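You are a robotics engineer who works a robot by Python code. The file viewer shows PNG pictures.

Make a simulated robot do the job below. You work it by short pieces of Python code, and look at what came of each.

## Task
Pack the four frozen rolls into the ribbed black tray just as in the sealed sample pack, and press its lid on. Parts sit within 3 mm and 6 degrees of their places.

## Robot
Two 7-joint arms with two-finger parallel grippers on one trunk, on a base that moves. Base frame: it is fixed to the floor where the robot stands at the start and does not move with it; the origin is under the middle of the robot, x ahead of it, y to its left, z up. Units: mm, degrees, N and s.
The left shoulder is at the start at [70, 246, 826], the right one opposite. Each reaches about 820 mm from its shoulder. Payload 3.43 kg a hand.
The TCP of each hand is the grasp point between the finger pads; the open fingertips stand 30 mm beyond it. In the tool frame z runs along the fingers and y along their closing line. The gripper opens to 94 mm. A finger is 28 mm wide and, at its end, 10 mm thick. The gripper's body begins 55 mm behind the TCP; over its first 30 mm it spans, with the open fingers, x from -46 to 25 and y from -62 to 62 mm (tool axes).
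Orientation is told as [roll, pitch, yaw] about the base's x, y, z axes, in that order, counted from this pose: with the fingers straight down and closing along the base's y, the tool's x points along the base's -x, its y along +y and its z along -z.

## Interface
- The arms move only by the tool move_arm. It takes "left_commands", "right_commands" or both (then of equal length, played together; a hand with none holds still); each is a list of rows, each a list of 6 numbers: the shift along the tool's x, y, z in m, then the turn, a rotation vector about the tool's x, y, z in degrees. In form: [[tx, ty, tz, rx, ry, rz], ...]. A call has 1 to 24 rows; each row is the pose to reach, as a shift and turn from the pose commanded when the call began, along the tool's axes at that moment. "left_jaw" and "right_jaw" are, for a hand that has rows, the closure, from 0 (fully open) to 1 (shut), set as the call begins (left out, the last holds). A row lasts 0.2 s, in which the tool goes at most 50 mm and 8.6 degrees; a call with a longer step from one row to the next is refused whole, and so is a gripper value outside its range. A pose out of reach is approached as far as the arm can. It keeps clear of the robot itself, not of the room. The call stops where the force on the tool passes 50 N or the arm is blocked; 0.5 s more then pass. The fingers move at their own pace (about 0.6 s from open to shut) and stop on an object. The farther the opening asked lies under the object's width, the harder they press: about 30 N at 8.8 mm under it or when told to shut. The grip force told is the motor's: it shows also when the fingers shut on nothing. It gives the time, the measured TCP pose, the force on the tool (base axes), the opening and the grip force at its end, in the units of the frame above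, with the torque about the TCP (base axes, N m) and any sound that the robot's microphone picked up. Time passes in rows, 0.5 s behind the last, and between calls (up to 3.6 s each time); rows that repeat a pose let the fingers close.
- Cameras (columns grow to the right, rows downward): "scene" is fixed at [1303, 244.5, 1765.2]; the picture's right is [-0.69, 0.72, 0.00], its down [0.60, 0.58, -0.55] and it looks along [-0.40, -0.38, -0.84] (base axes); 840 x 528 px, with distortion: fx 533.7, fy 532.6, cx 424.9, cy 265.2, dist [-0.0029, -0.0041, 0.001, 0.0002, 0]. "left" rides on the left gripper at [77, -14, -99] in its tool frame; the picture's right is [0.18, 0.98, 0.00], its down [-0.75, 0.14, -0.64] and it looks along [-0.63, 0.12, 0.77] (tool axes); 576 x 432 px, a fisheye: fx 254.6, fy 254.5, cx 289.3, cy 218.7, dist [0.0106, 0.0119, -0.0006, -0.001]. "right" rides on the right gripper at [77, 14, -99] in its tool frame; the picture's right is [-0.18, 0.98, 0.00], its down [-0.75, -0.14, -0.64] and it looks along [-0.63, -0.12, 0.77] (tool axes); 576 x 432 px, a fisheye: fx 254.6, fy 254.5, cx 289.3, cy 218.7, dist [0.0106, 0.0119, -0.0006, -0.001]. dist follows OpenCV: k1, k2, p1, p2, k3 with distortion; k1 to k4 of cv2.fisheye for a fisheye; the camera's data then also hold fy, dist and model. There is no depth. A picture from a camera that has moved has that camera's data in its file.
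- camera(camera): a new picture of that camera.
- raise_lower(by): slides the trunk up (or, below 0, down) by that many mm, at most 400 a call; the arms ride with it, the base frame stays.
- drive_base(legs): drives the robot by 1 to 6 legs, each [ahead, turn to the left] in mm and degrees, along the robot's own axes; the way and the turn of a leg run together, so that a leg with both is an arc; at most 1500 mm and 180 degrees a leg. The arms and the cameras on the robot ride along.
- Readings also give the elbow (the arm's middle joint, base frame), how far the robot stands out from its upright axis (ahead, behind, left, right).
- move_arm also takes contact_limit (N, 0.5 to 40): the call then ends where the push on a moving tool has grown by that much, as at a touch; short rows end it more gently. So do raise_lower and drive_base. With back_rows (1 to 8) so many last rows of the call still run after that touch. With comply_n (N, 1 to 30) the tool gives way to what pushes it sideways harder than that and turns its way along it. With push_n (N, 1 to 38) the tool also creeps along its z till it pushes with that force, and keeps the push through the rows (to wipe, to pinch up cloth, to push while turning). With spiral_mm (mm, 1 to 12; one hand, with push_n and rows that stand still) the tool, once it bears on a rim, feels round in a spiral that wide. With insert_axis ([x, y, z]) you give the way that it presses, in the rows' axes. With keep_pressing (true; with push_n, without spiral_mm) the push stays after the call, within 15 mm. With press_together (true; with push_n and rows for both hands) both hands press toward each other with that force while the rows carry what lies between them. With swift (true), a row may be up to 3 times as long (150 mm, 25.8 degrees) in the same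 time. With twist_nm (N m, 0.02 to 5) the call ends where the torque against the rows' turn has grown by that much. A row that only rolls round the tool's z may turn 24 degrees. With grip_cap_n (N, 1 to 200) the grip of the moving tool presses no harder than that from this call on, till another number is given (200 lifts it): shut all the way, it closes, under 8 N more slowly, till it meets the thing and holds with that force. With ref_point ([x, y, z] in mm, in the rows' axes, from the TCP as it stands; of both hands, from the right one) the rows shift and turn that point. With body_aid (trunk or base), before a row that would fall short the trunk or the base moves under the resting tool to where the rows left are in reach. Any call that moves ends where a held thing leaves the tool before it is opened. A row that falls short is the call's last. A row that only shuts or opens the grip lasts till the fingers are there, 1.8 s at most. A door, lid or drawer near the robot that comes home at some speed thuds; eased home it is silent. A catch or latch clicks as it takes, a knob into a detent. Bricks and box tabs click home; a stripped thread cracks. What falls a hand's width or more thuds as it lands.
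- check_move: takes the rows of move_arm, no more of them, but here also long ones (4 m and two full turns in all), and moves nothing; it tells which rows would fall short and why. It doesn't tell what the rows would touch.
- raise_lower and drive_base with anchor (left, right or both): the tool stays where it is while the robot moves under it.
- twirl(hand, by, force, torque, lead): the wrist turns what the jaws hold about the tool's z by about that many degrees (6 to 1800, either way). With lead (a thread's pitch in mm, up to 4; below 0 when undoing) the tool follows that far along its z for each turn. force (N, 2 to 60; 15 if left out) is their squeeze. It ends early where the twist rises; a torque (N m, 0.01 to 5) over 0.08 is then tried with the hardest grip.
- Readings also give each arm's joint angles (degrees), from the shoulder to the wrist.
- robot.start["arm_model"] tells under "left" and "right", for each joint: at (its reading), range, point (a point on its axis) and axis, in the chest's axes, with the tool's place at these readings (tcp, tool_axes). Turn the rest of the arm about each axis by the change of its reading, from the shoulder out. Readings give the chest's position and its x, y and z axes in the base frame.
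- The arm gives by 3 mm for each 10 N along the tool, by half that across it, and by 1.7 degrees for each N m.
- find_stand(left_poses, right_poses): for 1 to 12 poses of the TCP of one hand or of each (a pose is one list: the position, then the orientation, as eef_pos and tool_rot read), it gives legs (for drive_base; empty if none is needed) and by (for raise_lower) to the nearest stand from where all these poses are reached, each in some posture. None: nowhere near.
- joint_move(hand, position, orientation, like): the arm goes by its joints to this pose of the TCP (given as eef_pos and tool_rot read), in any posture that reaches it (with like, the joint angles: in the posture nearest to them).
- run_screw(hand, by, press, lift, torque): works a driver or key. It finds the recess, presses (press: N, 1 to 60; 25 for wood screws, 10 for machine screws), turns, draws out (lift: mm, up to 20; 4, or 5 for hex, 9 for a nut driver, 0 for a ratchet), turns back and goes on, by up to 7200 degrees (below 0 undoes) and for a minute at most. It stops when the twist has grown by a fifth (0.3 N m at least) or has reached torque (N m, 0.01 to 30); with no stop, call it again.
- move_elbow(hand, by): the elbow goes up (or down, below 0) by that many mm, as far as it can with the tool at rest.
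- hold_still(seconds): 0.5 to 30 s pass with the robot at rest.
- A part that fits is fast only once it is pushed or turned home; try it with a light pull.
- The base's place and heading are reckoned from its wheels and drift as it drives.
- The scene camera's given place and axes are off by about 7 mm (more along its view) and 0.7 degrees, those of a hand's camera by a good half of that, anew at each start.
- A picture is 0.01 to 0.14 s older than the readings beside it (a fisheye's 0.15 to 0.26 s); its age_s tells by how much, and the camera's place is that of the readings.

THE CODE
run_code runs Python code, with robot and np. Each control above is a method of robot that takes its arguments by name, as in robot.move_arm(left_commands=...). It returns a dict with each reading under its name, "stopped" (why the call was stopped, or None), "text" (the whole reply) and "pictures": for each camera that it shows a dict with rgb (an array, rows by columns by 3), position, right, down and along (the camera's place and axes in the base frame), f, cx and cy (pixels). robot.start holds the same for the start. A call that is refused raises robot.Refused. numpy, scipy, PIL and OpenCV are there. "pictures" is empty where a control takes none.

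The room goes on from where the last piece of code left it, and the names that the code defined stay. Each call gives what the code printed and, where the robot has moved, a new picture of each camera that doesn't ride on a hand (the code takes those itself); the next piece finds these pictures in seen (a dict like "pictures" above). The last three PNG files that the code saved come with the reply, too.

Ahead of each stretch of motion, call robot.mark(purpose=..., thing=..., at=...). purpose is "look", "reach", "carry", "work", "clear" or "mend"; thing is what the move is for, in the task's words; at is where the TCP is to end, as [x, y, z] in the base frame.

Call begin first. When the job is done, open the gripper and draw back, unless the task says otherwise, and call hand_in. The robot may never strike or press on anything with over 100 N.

Request:
begin()

```text
The code runs in /workdir/runs/start0.
t: 0.0
left_eef_pos: [546.2, 214.9, 1002.4]
left_tool_rot: [0.0, 0.0, -0.1]
left_wrist_force: [-1.1, 0.3, -0.1]
left_wrist_torque: [-0.02, 0.02, -0.01]
left_finger_gap: 94.1
left_finger_force: 0.0
left_joint angles: [150.6, 0.9, 9.7, 43.5, 46.2, -137.3, 58.3]
left_elbow: [235.2, 245.0, 1065.3]
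right_eef_pos: [446.4, -254.3, 1082.8]
right_tool_rot: [0.1, 0.0, 0.0]
right_wrist_force: [0.4, 0.6, -0.5]
right_wrist_torque: [0.02, 0.02, 0.0]
right_finger_gap: 94.1
right_finger_force: 0.1
right_joint angles: [167.5, 8.8, 15.0, 53.4, 54.4, -156.5, 74.6]
right_elbow: [158.6, -282.0, 1100.6]
trunk travel left (down, up): [-406.0, 434.0]
robot x, y, heading: [1.9, -0.8, 0.2]
stands out: [606.0, 272.0, 309.0, 344.0]
chest position: [-0.4, 0.9, 826.8]
chest axes: [[1.0, 0.0, -0.0001], [0.0, 1.0, 0.0], [0.0001, 0.0, 1.0]]
at 0 s; pictures: scene
```

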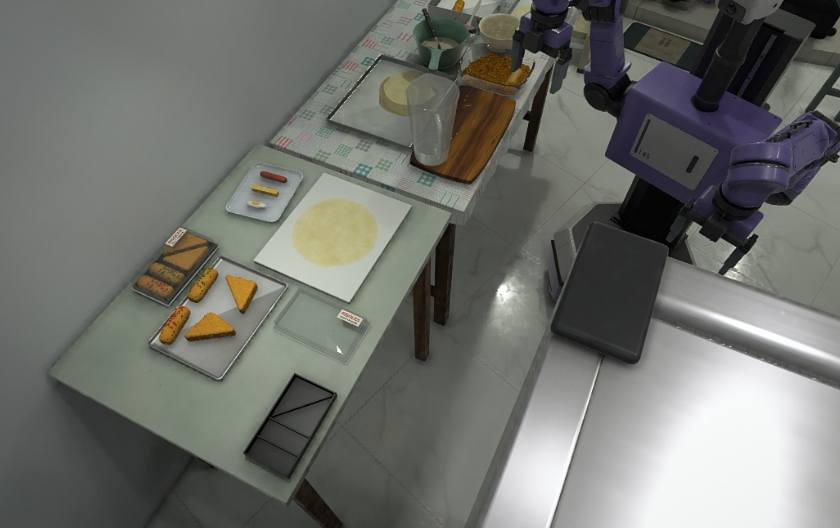

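```python
from PIL import Image
import cv2
print(robot.start.keys())
sc=robot.start['pictures']['scene']
print({k:v for k,v in sc.items() if k!='rgb'})
im=Image.fromarray(sc['rgb'])
im.crop((110,200,400,500)).resize((1160,1200),Image.LANCZOS).save('c.png')
for c in ['left','right']:
    r=robot.camera(camera=c)
    p=r['pictures'][c]
    print({k:v for k,v in p.items() if k!='rgb'})
    Image.fromarray(p['rgb']).resize((1152,864),Image.LANCZOS).save(c+'.png')
print(robot.start['arm_model'])
```

```text
dict_keys(['stopped', 'text', 't', 'left_eef_pos', 'left_tool_rot', 'left_wrist_force', 'left_wrist_torque', 'left_finger_gap', 'left_finger_force', 'left_joint angles', 'left_elbow', 'right_eef_pos', 'right_tool_rot', 'right_wrist_force', 'right_wrist_torque', 'right_finger_gap', 'right_finger_force', 'right_joint angles', 'right_elbow', 'trunk travel left (down, up)', 'robot x, y, heading', 'stands out', 'chest position', 'chest axes', 'pictures', 'arm_model'])
{'position': array([1303. ,  244.5, 1765.2]), 'right': array([-0.6916,  0.7223,  0.    ]), 'down': array([ 0.6032,  0.5775, -0.5501]), 'along': array([-0.3973, -0.3804, -0.8351]), 'f': 533.7, 'cx': 424.9, 'cy': 265.2, 'fy': 532.6, 'dist': array([-0.0029, -0.0041,  0.001 ,  0.0002,  0.    ]), 'model': 'radial', 'age_s': 0.028}
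{'position': array([ 468.4,  200.4, 1101.1]), 'right': array([-1.840e-01,  9.829e-01,  8.000e-04]), 'down': array([0.7543, 0.1407, 0.6412]), 'along': array([ 0.6301,  0.1186, -0.7674]), 'f': 254.6, 'cx': 289.3, 'cy': 218.7, 'fy': 254.5, 'dist': array([ 0.0106,  0.0119, -0.0006, -0.001 ]), 'model': 'fisheye', 'age_s': 0.211}
{'position': array([ 369.2, -239.1, 1182.2]), 'right': array([ 1.833e-01,  9.830e-01, -9.000e-04]), 'down': array([ 0.7527, -0.1398,  0.6433]), 'along': array([ 0.6322, -0.1187, -0.7656]), 'f': 254.6, 'cx': 289.3, 'cy': 218.7, 'fy': 254.5, 'dist': array([ 0.0106,  0.0119, -0.0006, -0.001 ]), 'model': 'fisheye', 'age_s': 0.192}
{'left': {'at': [150.63, 0.92, 9.75, 43.5, 46.15, -137.3, 58.3], 'range': [[-66.0, 170.0], [-23.0, 147.0], [-147.0, 147.0], [2.0, 144.0], [-164.0, 164.0], [-164.0, 164.0], [-172.0, 172.0]], 'point': [[69.9, 177.1, 0.1], [69.9, 246.3, 0.1], [112.5, 247.7, 75.8], [237.4, 246.0, 238.1], [330.3, 238.7, 298.5], [545.9, 214.9, 367.0], [545.9, 214.9, 312.0]], 'axis': [[0.0, -1.0, 0.0], [-0.8715, 0.0, 0.4903], [-0.4903, -0.0162, -0.8714], [0.1398, 0.9854, -0.0969], [-0.9478, 0.1048, -0.3011], [-0.7369, -0.455, 0.5], [-0.0002, -0.0001, 1.0]], 'slides': [False, False, False, False, False, False, False], 'tcp': [545.9, 214.9, 177.0], 'tool_axes': [[-1.0, 0.0, -0.0002], [0.0, 1.0, 0.0001], [0.0002, 0.0001, -1.0]]}, 'right': {'at': [167.51, 8.84, 15.01, 53.44, 54.44, -156.47, 74.63], 'range': [[-66.0, 170.0], [-23.0, 147.0], [-147.0, 147.0], [2.0, 144.0], [-164.0, 164.0], [-164.0, 164.0], [-172.0, 172.0]], 'point': [[69.9, -177.1, 0.1], [69.9, -246.3, 0.1], [88.4, -259.6, 83.9], [159.9, -283.2, 274.4], [243.6, -279.2, 347.3], [446.4, -253.2, 447.0], [446.5, -253.3, 392.0]], 'axis': [[0.0, -1.0, 0.0], [0.9764, 0.0, -0.2161], [0.2135, -0.1537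, 0.9648], [-0.2207, 0.9544, 0.2009], [0.8916, 0.114, 0.4383], [0.8356, -0.2293, -0.4991], [0.0011, -0.0005, -1.0]], 'slides': [False, False, False, False, False, False, False], 'tcp': [446.6, -253.3, 257.0], 'tool_axes': [[-1.0, -0.0006, -0.0011], [-0.0006, 1.0, -0.0005], [0.0011, -0.0005, -1.0]]}}
at 0 s; pictures: c.png, left.png, right.png
```

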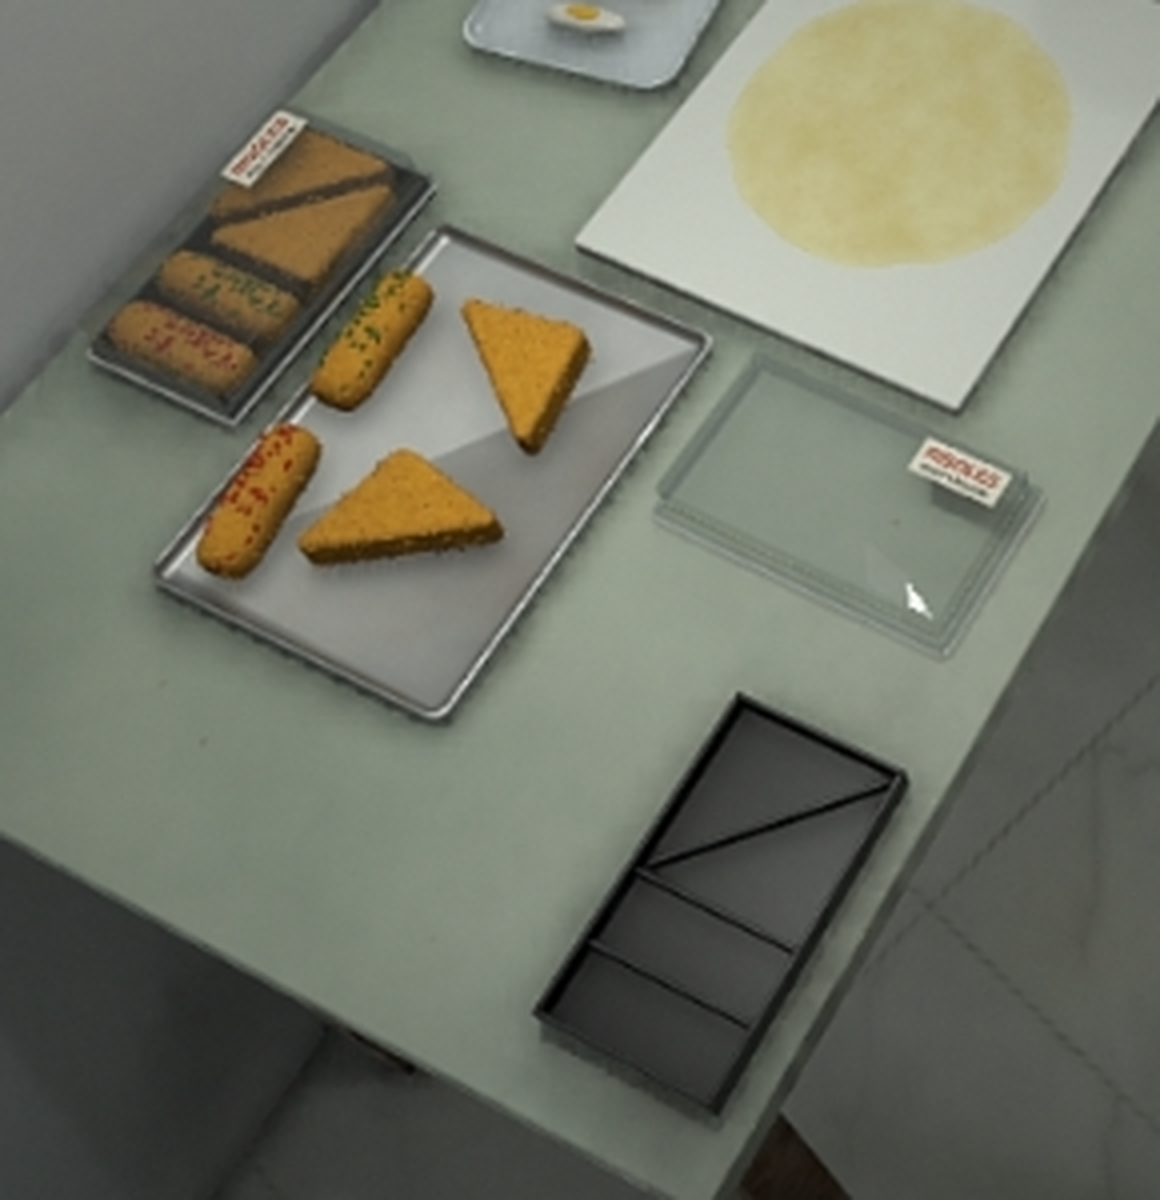

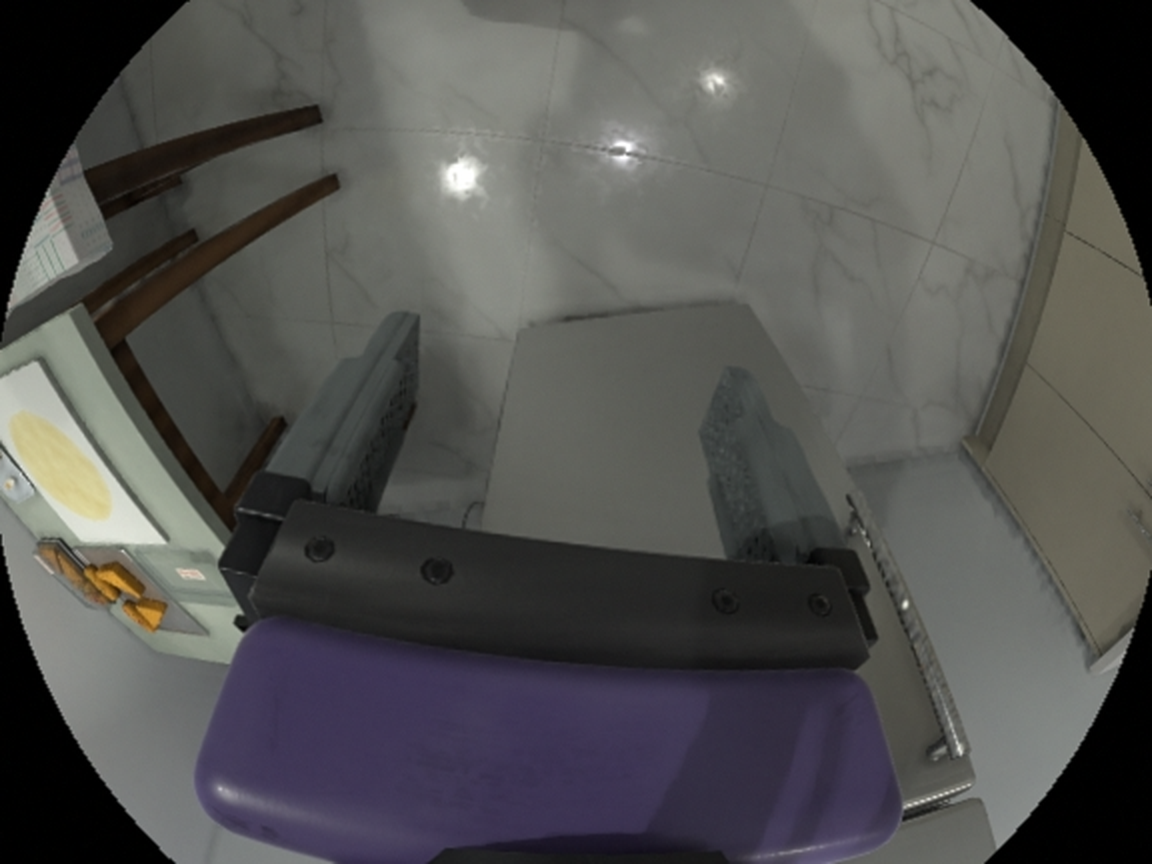

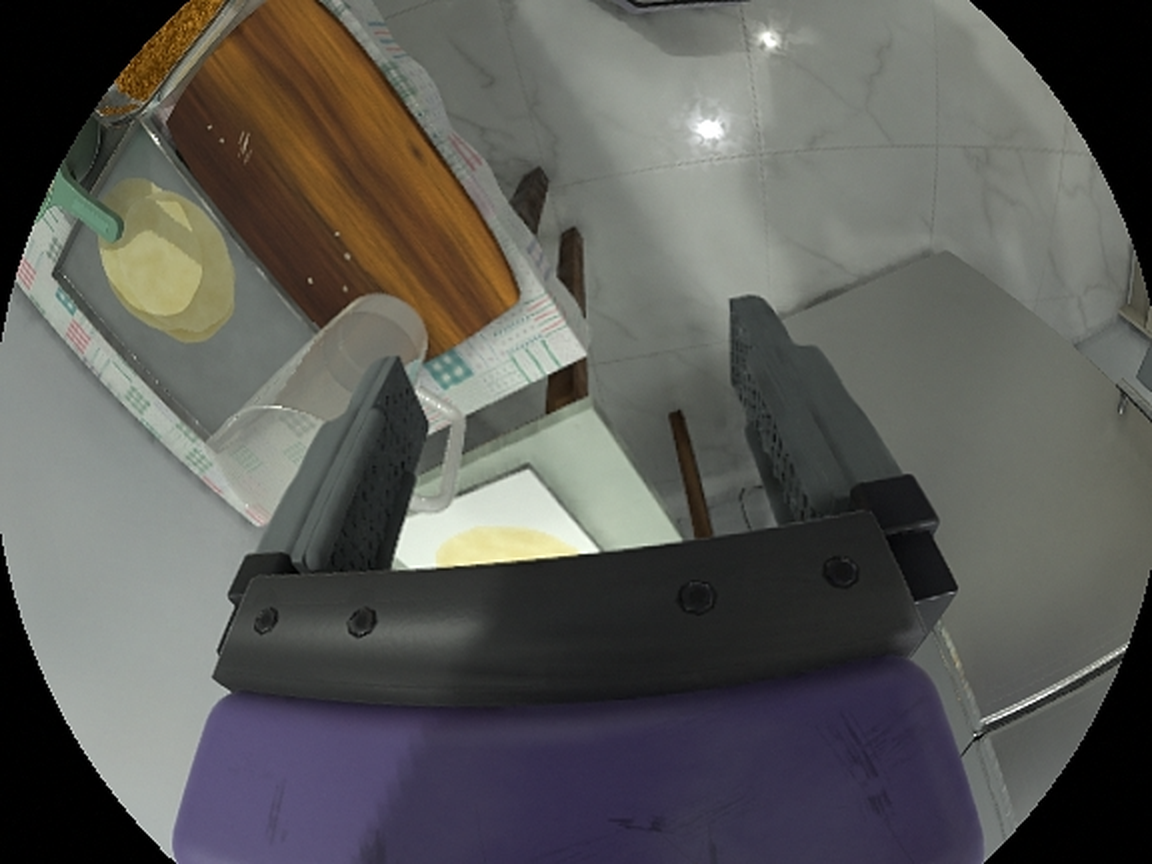

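```python
def ray(p,u,v):
    K=np.array([[p['f'],0,p['cx']],[0,p.get('fy',p['f']),p['cy']],[0,0,1.]])
    pt=np.array([[[u,v]]],float)
    if p['model']=='fisheye':
        xd=(u-p['cx'])/p['f']; yd=(v-p['cy'])/p['fy']; td=np.hypot(xd,yd); th=td; k=p['dist']
        for i in range(20):
            th=th-(th*(1+k[0]*th**2+k[1]*th**4+k[2]*th**6+k[3]*th**8)-td)/(1+3*k[0]*th**2+5*k[1]*th**4+7*k[2]*th**6+9*k[3]*th**8)
        s=np.sin(th)/max(td,1e-9); d=xd*s*p['right']+yd*s*p['down']+np.cos(th)*p['along']
    else:
        x,y=cv2.undistortPoints(pt,K,np.array(p['dist'])).ravel()
        d=x*p['right']+y*p['down']+p['along']
    return np.array(p['position'],float),d/np.linalg.norm(d)
def proj(p,X):
    X=np.atleast_2d(np.array(X,float))-p['position']
    x=X@p['right'];y=X@p['down'];z=X@p['along'];k=p['dist']
    if p['model']=='fisheye':
        r=np.hypot(x,y);th=np.arctan2(r,z);td=th*(1+k[0]*th**2+k[1]*th**4+k[2]*th**6+k[3]*th**8)
        s=td/np.maximum(r,1e-9)
        return np.c_[p['cx']+p['f']*x*s,p['cy']+p['fy']*y*s]
    x=x/z;y=y/z;r2=x*x+y*y;c=1+k[0]*r2+k[1]*r2**2+k[4]*r2**3
    xd=x*c+2*k[2]*x*y+k[3]*(r2+2*x*x);yd=y*c+k[2]*(r2+2*y*y)+2*k[3]*x*y
    return np.c_[p['cx']+p['f']*xd,p['cy']+p['fy']*yd]
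def onz(p,u,v,z):
    o,d=ray(p,u,v);return o+d*(z-o[2])/d[2]
def tri(obs):
    A=np.zeros((3,3));b=np.zeros(3);rs=[]
    for p,u,v in obs:
        o,d=ray(p,u,v);M=np.eye(3)-np.outer(d,d);A+=M;b+=M@o;rs.append((o,M))
    X=np.linalg.solve(A,b)
    return X,[round(float(np.linalg.norm(M@(X-o))),1) for o,M in rs]
np.set_printoptions(precision=1,suppress=True)
L0=robot.camera(camera='left')['pictures']['left'];R0=robot.camera(camera='right')['pictures']['right']
S0=sc
print('table corner',tri([(S0,451,211),(L0,83/2,305/2),(R0,590/2,396/2)]))
print('board corner',tri([(S0,411,205.5),(L0,38/2,362/2),(R0,527/2,466/2)]))
print('board corner2',tri([(S0,349.5,301.5),(L0,166/2,542/2)]))
print('label',tri([(S0,350,317.7),(L0,190/2,574/2)]))
print('cloth corner',tri([(S0,466,211),(R0,586/2,356/2)]))
for n,(u,v) in dict(a=(520,327),b=(748,304)).items(): print('fridge floor L',onz(L0,u/2,v/2,0))
print('fridge floor R',onz(R0,944/2,251/2,0),onz(R0,785/2,316/2,0))
print(tri([(L0,748/2,304/2),(R0,944/2,251/2)]))
def crop(p,box,s,name,gam=1.0):
    a=p['rgb'] if isinstance(p,dict) else p
    a=(255*(np.clip(a,0,255)/255.)**gam).astype(np.uint8)
    im=Image.fromarray(a).crop(box);im=im.resize((int(im.width*s),int(im.height*s)),Image.BICUBIC);im.save(name);return im
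crop(S0,(0,0,840,528),2,'s.png',0.7)
```

```text
table corner (array([ 670.8, -278.4,  753.5]), [6.2, 8.5, 5.3])
board corner (array([ 732.3, -356.9,  778.2]), [8.2, 3.2, 7.5])
board corner2 (array([1010. , -258.3,  784. ]), [4.4, 4.4])
label (array([1041.1, -218.4,  805. ]), [4.0, 4.0])
cloth corner (array([ 628.2, -272. ,  736.5]), [9.6, 9.6])
fridge floor L [1055.5  166.6    0. ]
fridge floor L [882.1 697.2   0. ]
fridge floor R [867.6 695.    0. ] [1027.8  200.7    0. ]
(array([876.6, 699.1,  -4.3]), [6.7, 6.7])
at 0 s; pictures: s.png
```

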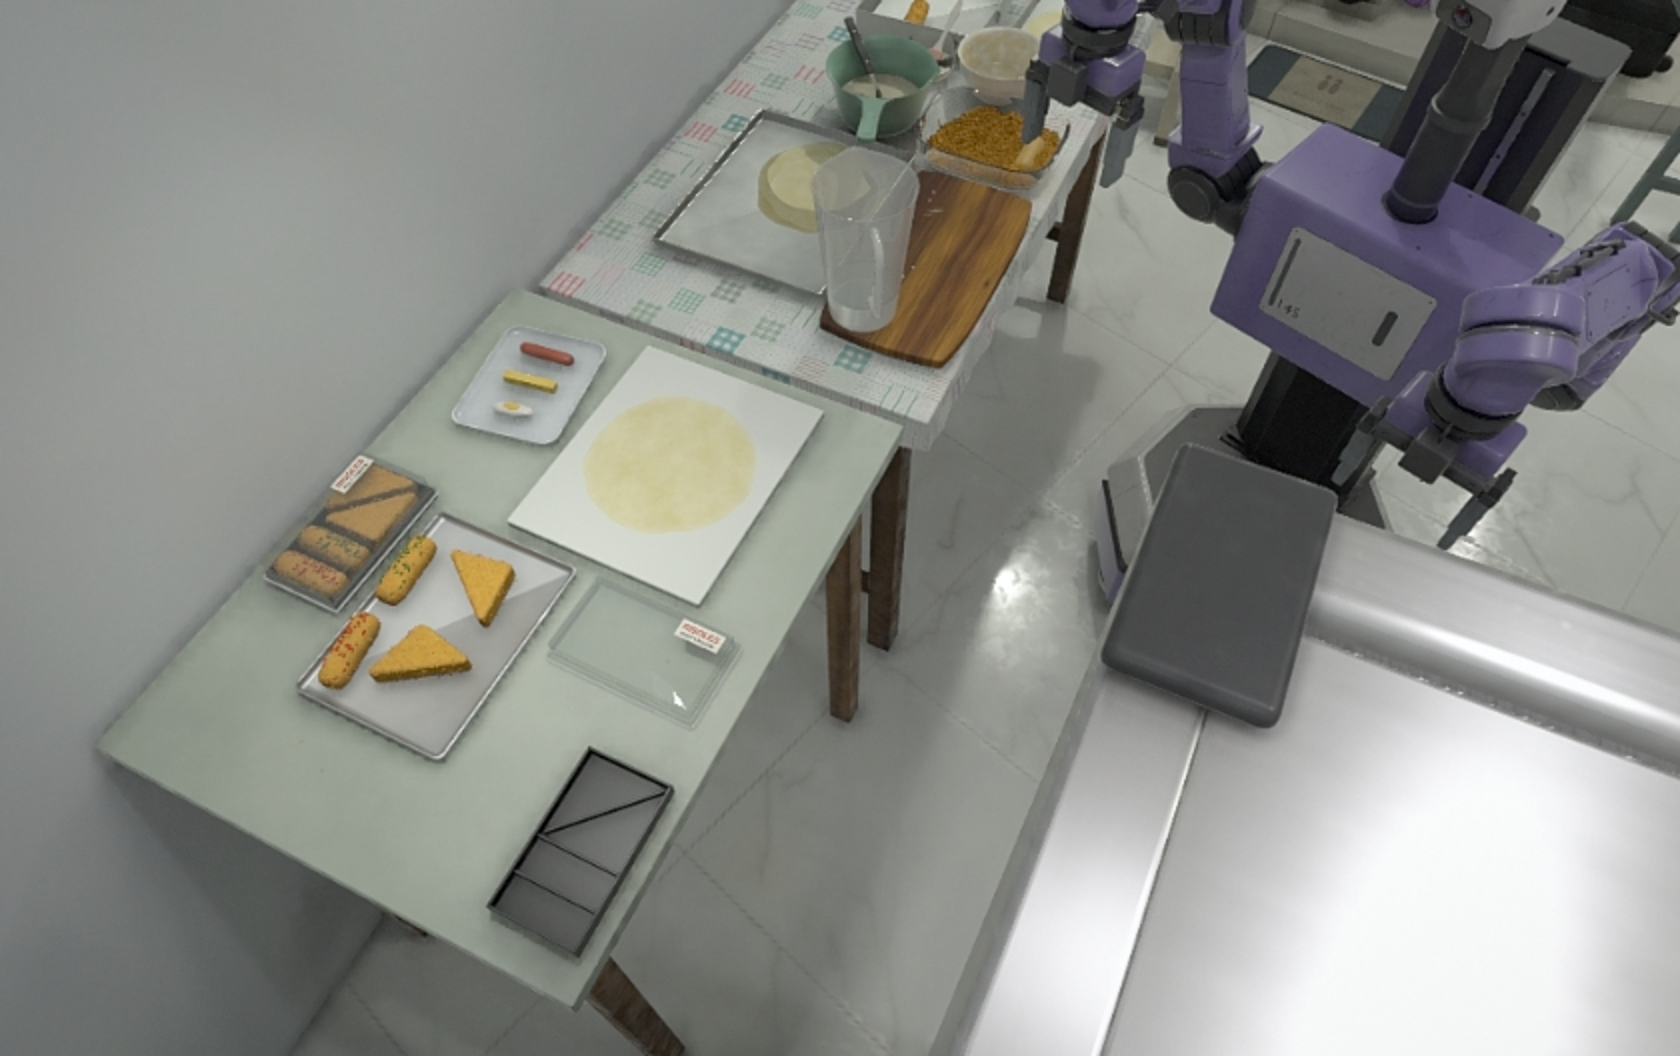

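```python
from PIL import ImageDraw
def ortho(p,x0,x1,y0,y1,z,res=1.0,grid=50,name=None,gam=0.8):
    # picture: right = +x, up = +y
    xs=np.arange(x0,x1,res);ys=np.arange(y1,y0,-res)
    X,Y=np.meshgrid(xs,ys);P=np.c_[X.ravel(),Y.ravel(),np.full(X.size,z)]
    uv=proj(p,P).astype(np.float32)
    a=cv2.remap(p['rgb'],uv[:,0].reshape(X.shape),uv[:,1].reshape(X.shape),cv2.INTER_CUBIC)
    a=(255*(np.clip(a,0,255)/255.)**gam).astype(np.uint8)
    im=Image.fromarray(a);d=ImageDraw.Draw(im,'RGBA')
    if grid:
        for x in np.arange(np.ceil(x0/grid)*grid,x1,grid):
            d.line([((x-x0)/res,0),((x-x0)/res,im.height)],fill=(0,255,255,60));d.text(((x-x0)/res+2,2),str(int(x)),fill=(255,0,0,255))
        for y in np.arange(np.ceil(y0/grid)*grid,y1,grid):
            d.line([(0,(y1-y)/res),(im.width,(y1-y)/res)],fill=(0,255,255,60));d.text((2,(y1-y)/res+2),str(int(y)),fill=(255,0,0,255))
    if name: im.save(name)
    return im
ortho(S0,500,1650,-850,100,768,res=0.9,grid=100,name='o.png')
ortho(L0,-600,2000,-900,1500,0,res=2.5,grid=200,name='oL.png')
ortho(R0,-600,2000,-900,1500,0,res=2.5,grid=200,name='oR.png')
for uv in [(451,211),(287,502),(49,374),(258,144)]: print(onz(S0,*uv,768))
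for uv in [(422,360),(441,324),(529,151)]: print('leg',onz(S0,*uv,0))
```

```text
[ 672.6 -272.4  768. ]
[1348.8  -42.2  768. ]
[1528.7 -568.6  768. ]
[ 855.8 -792.8  768. ]
leg [ 761.5 -288.3    0. ]
leg [ 610.2 -336.6    0. ]
leg [-326.1 -650.1   -0. ]
at 0 s; pictures: o.png, oL.png, oR.png
```

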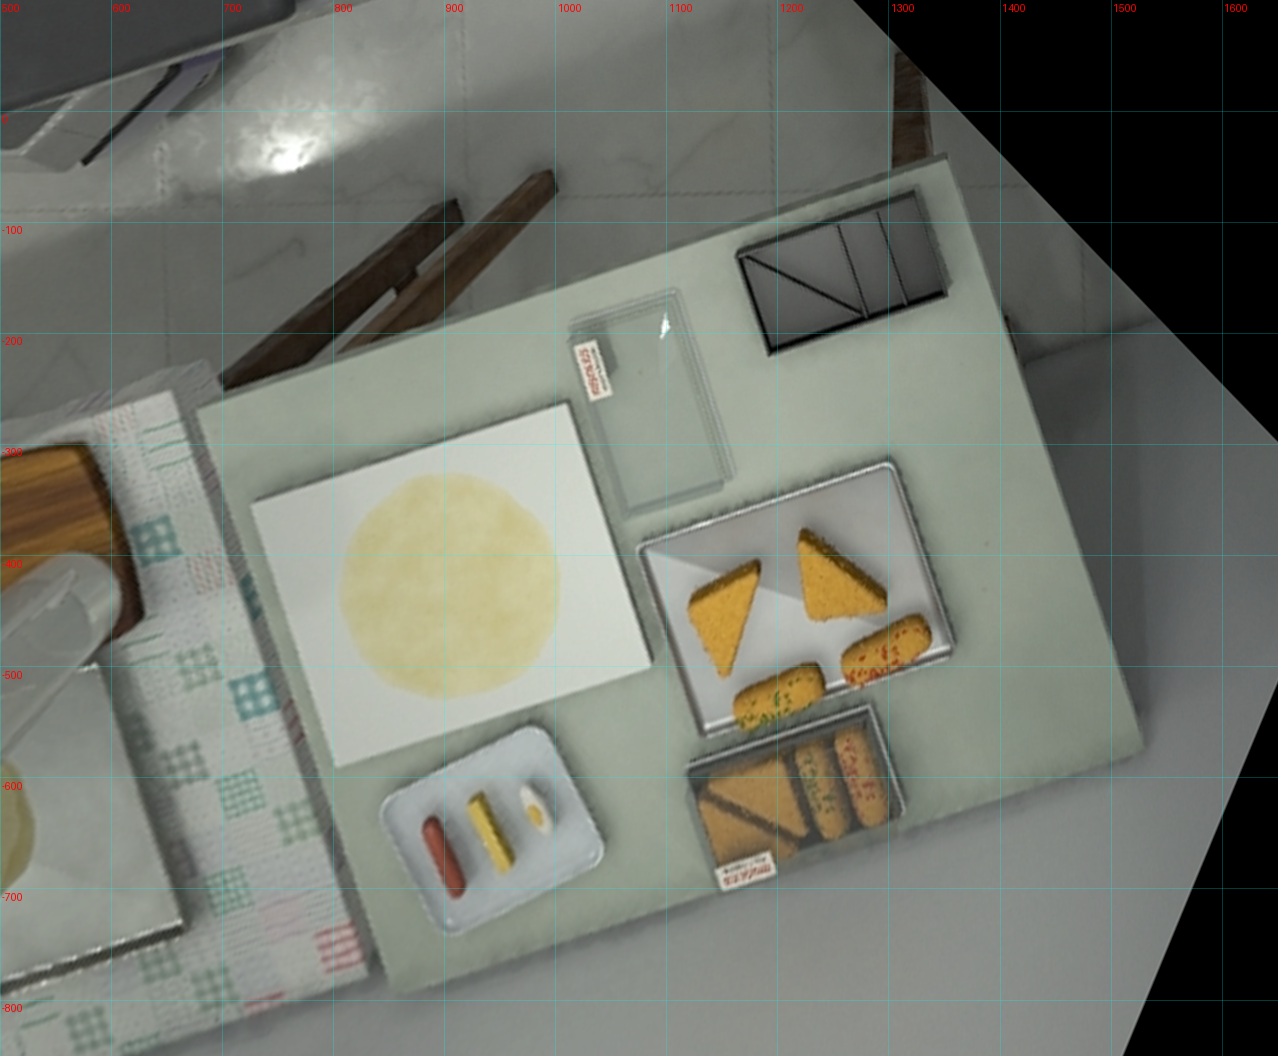

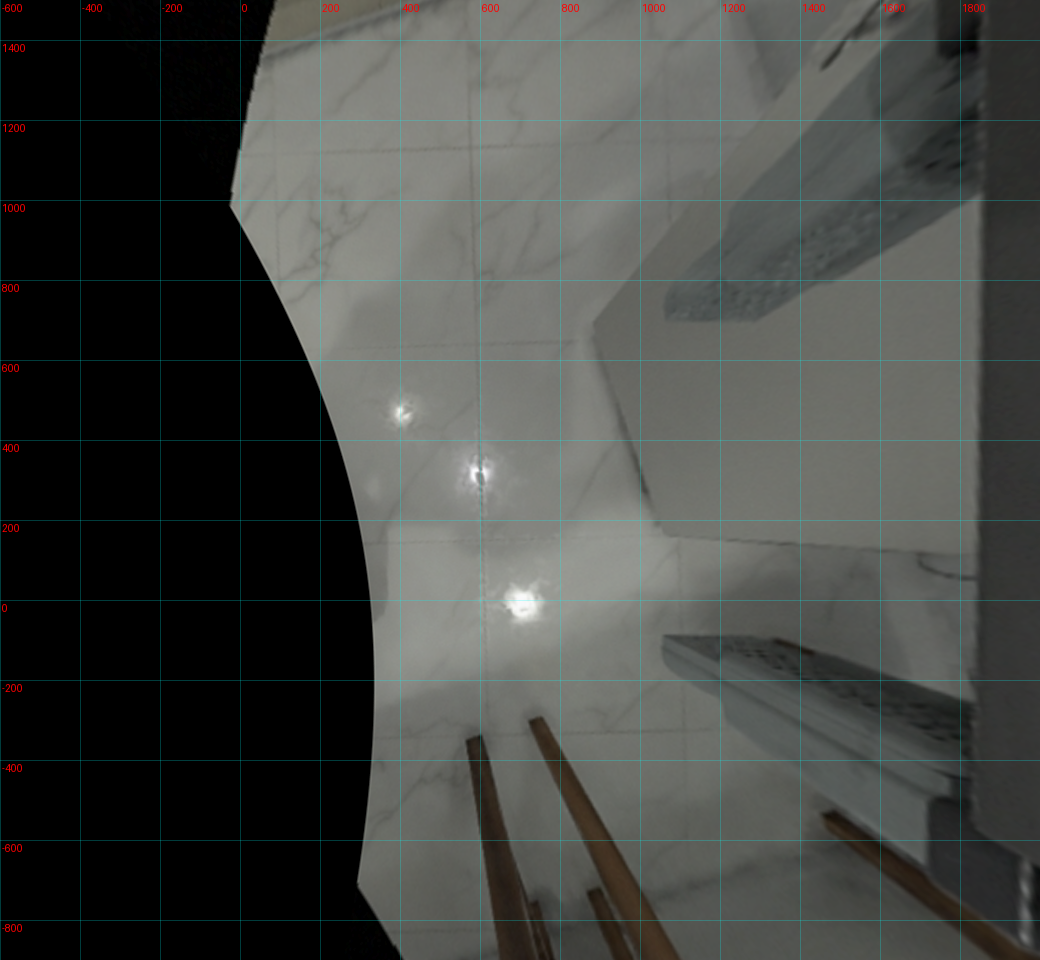

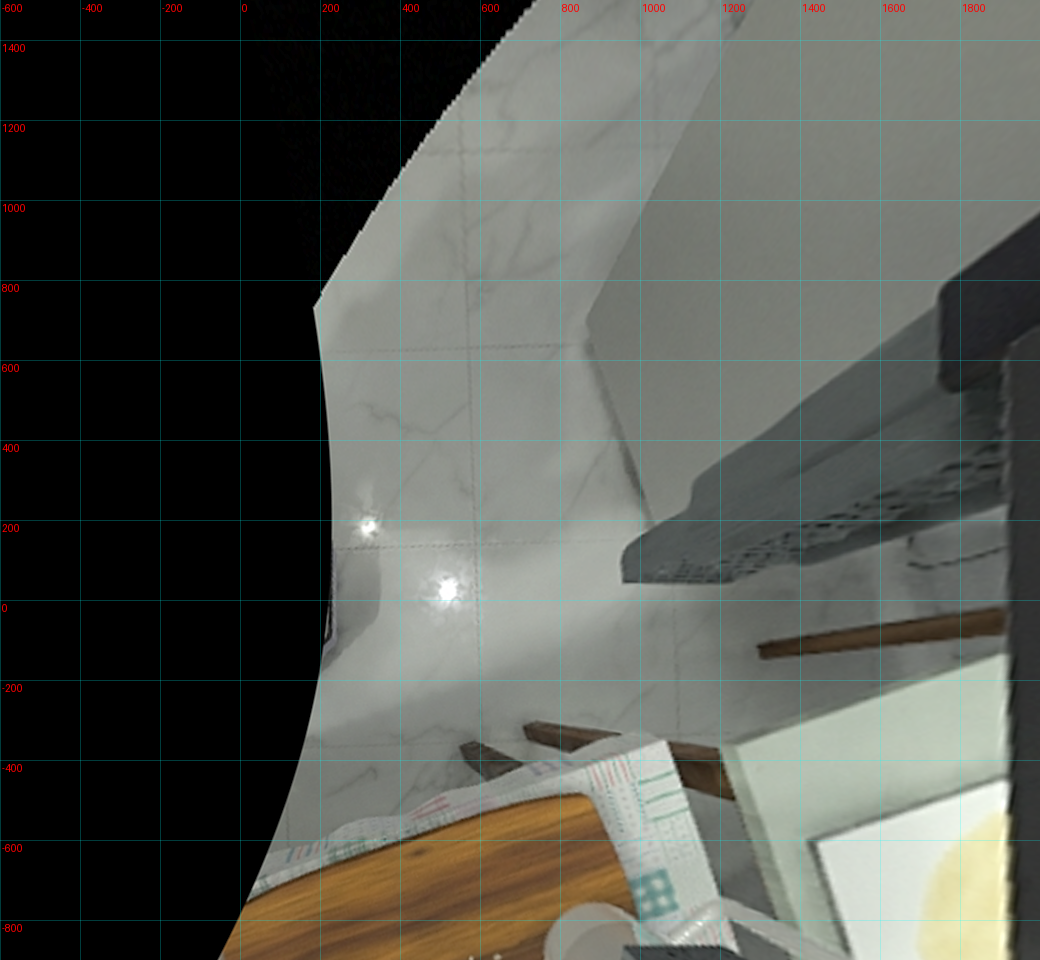

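```python
def snap(c,n=4):
    ps=[robot.camera(camera=c)['pictures'][c] for i in range(n)]
    p=dict(ps[-1]);p['rgb']=np.round(np.mean([q['rgb'].astype(float) for q in ps],0)).astype(np.uint8)
    p['sd']=np.std([q['rgb'].astype(float) for q in ps],0).mean()
    return p
S0=snap('scene',6);print(S0['sd'])
crop(S0,(265,280,380,372),10,'a.png',1.0)
crop(S0,(125,220,230,315),10,'b.png',0.8)
crop(S0,(235,365,345,485),9,'c.png',0.6)
print(robot.camera(camera='scene')['text'])
```

```text
0.6634708469886376
taken
at 0 s; pictures: a.png, b.png, c.png
```

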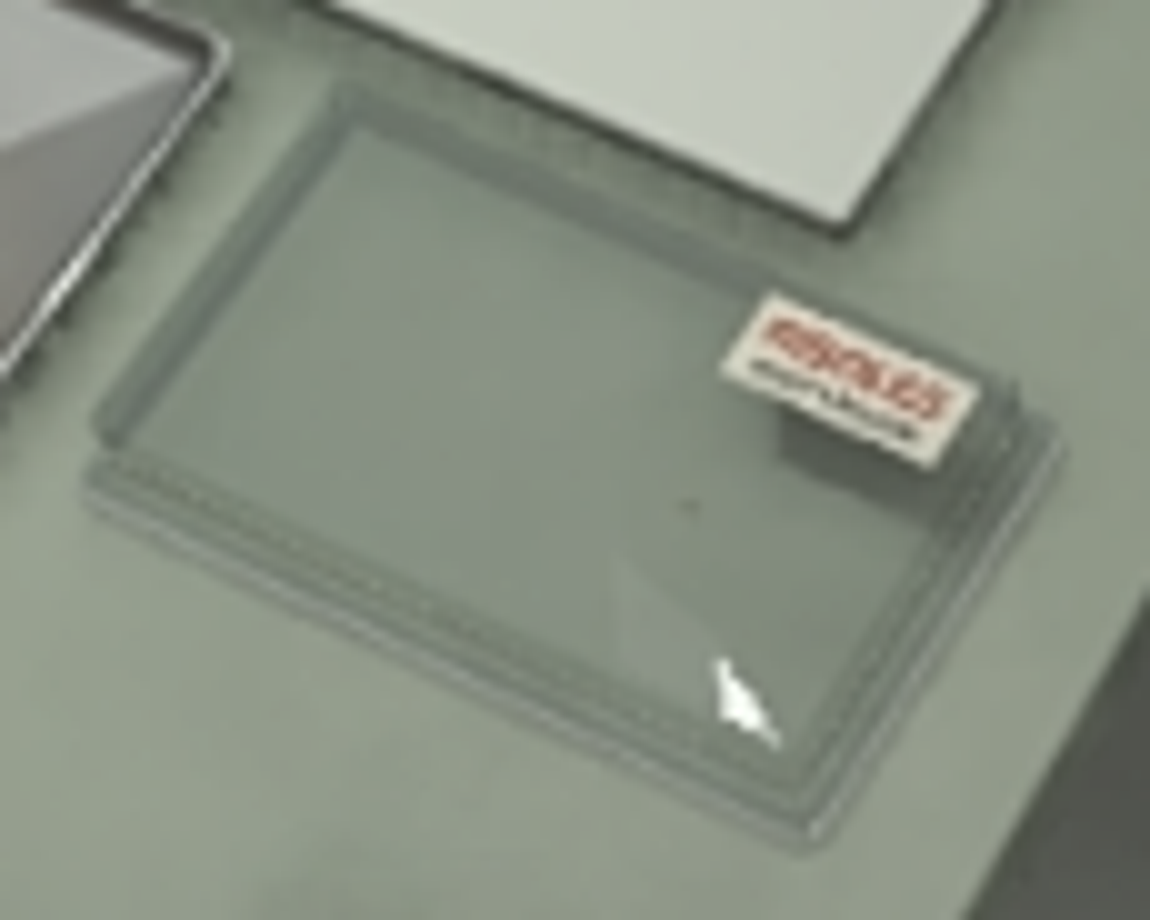

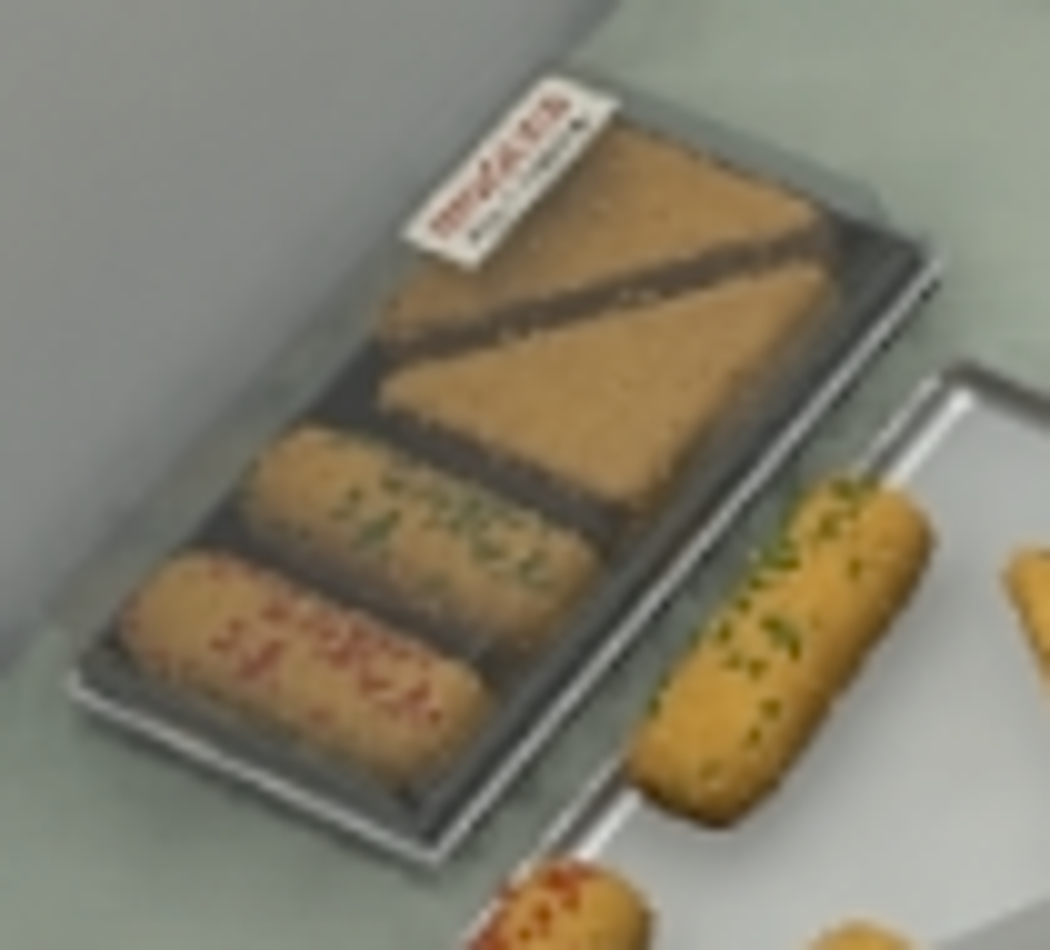

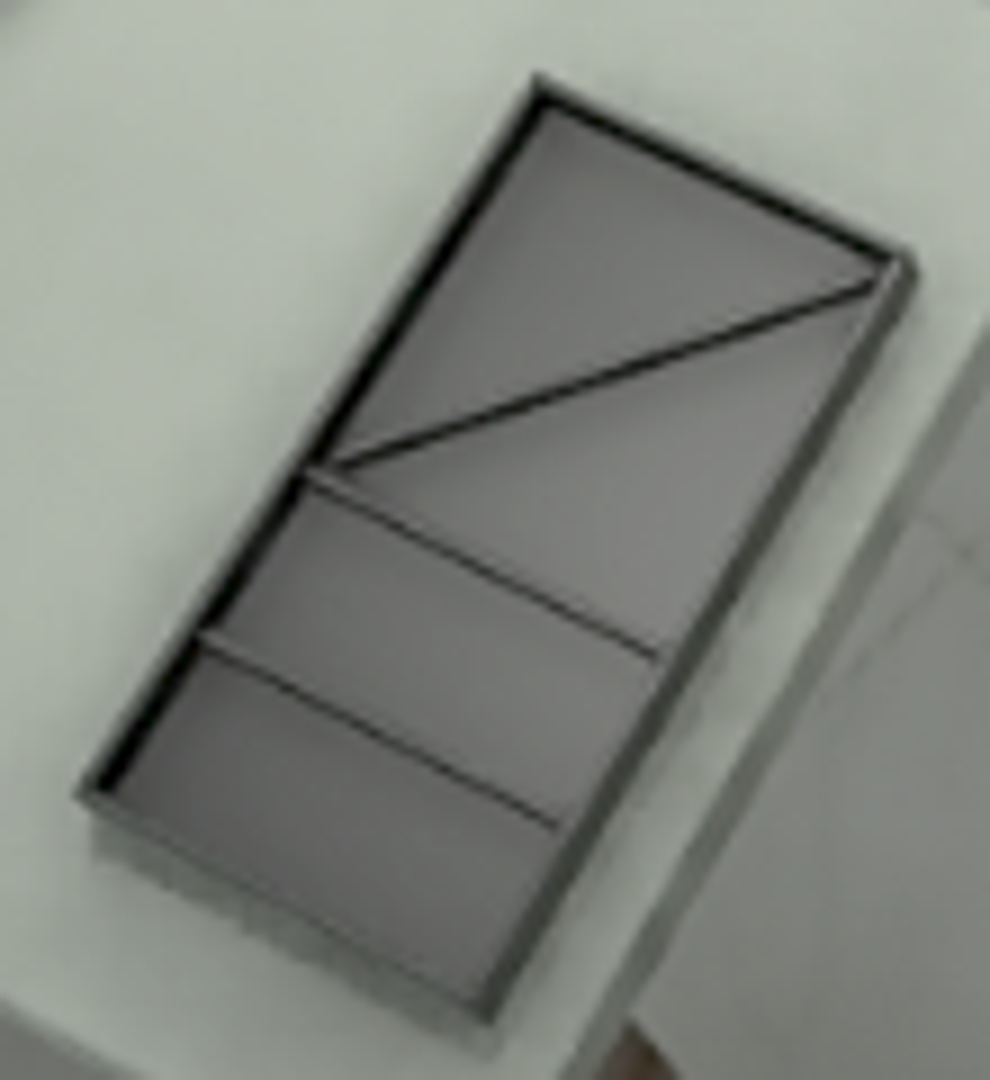

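```python
A=np.radians(18.8);T=np.array([np.cos(A),np.sin(A),0]);N=np.array([-np.sin(A),np.cos(A),0])
def tn(P): P=np.array(P);return np.array([P[:2]@T[:2],P[:2]@N[:2]]+list(P[2:]))
def xy(t,n,z=0): return t*T+n*N+np.array([0,0,z])
def cp(box,s,x,y): return box[0]+x/s-0.5,box[1]+y/s-0.5
b=(265,280)
for z in [788]:
    P=[tn(onz(S0,*cp(b,10,*q),z)) for q in [(338,82),(92,418),(790,770),(1018,380)]];print(np.array(P))
P=[tn(onz(S0,*cp(b,10,*q),768)) for q in [(82,508),(812,862),(1070,452)]];print(np.array(P))
b=(235,365)
P=[tn(onz(S0,*cp(b,9,*q),780)) for q in [(537,72),(75,795),(482,1015),(908,252)]];print('tray',np.array(P))
P=[tn(onz(S0,*cp(b,9,*q),774)) for q in [(340,465),(875,283),(310,475),(660,655),(200,633),(560,825)]];print('ribs',np.array(P))
# fridge top
for z in [1500,1600,1650]:
    print(z,[tn(onz(S0,*q,z)) for q in [(552,340),(480,527),(668,258),(839,314)]])
print(robot.find_stand(left_poses=[list(xy(1207,-543,810))+[0,0,-71],list(xy(972,-877,810))+[0,0,18.8],list(xy(1074,-870,810))+[0,0,18.8]]))
print(robot.find_stand(right_poses=[list(xy(1207,-543,810))+[0,0,-71],list(xy(972,-877,810))+[0,0,18.8],list(xy(1074,-870,810))+[0,0,18.8]]))
crop(S0,(500,0,840,330),3.5,'a.png',0.6)
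crop(S0,(140,245,300,390),7,'b.png',1)
```

```text
[[ 894.9 -680.7  788. ]
 [ 984.6 -683.   788. ]
 [ 992.  -514.4  788. ]
 [ 896.8 -514.9  788. ]]
[[ 996.4 -683.2  768. ]
 [1000.8 -507.3  768. ]
 [ 898.6 -503.7  768. ]]
tray [[1059.3 -587.6  780. ]
 [1228.  -588.2  780. ]
 [1229.  -491.7  780. ]
 [1060.4 -494.2  780. ]]
ribs [[1148.7 -580.1  774. ]
 [1067.8 -499.   774. ]
 [1153.1 -584.6  774. ]
 [1154.1 -498.9  774. ]
 [1190.  -586.5  774. ]
 [1191.3 -499.2  774. ]]
1500 [array([1169. , -178.8, 1500. ]), array([1271.4, -180.2, 1500. ]), array([1087.5, -132. , 1500. ]), array([1085.3,  -37. , 1500. ])]
1600 [array([1223. , -182.4, 1600. ]), array([1286.8, -183.3, 1600. ]), array([1172.3, -153.3, 1600. ]), array([1170.9,  -94.1, 1600. ])]
1650 [array([1250. , -184.3, 1650. ]), array([1294.5, -184.9, 1650. ]), array([1214.6, -163.9, 1650. ]), array([1213.7, -122.7, 1650. ])]
{'stopped': None, 'text': 'legs: [[675.0, 0.0], [0.0, -90.0]]\nby: 100.0', 'legs': [[675.0, 0.0], [0.0, -90.0]], 'by': 100.0, 'pictures': {}}
{'stopped': None, 'text': 'legs: [[675.0, 0.0], [0.0, 30.0]]\nby: 100.0', 'legs': [[675.0, 0.0], [0.0, 30.0]], 'by': 100.0, 'pictures': {}}
at 0 s; pictures: scene, a.png, b.png
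```

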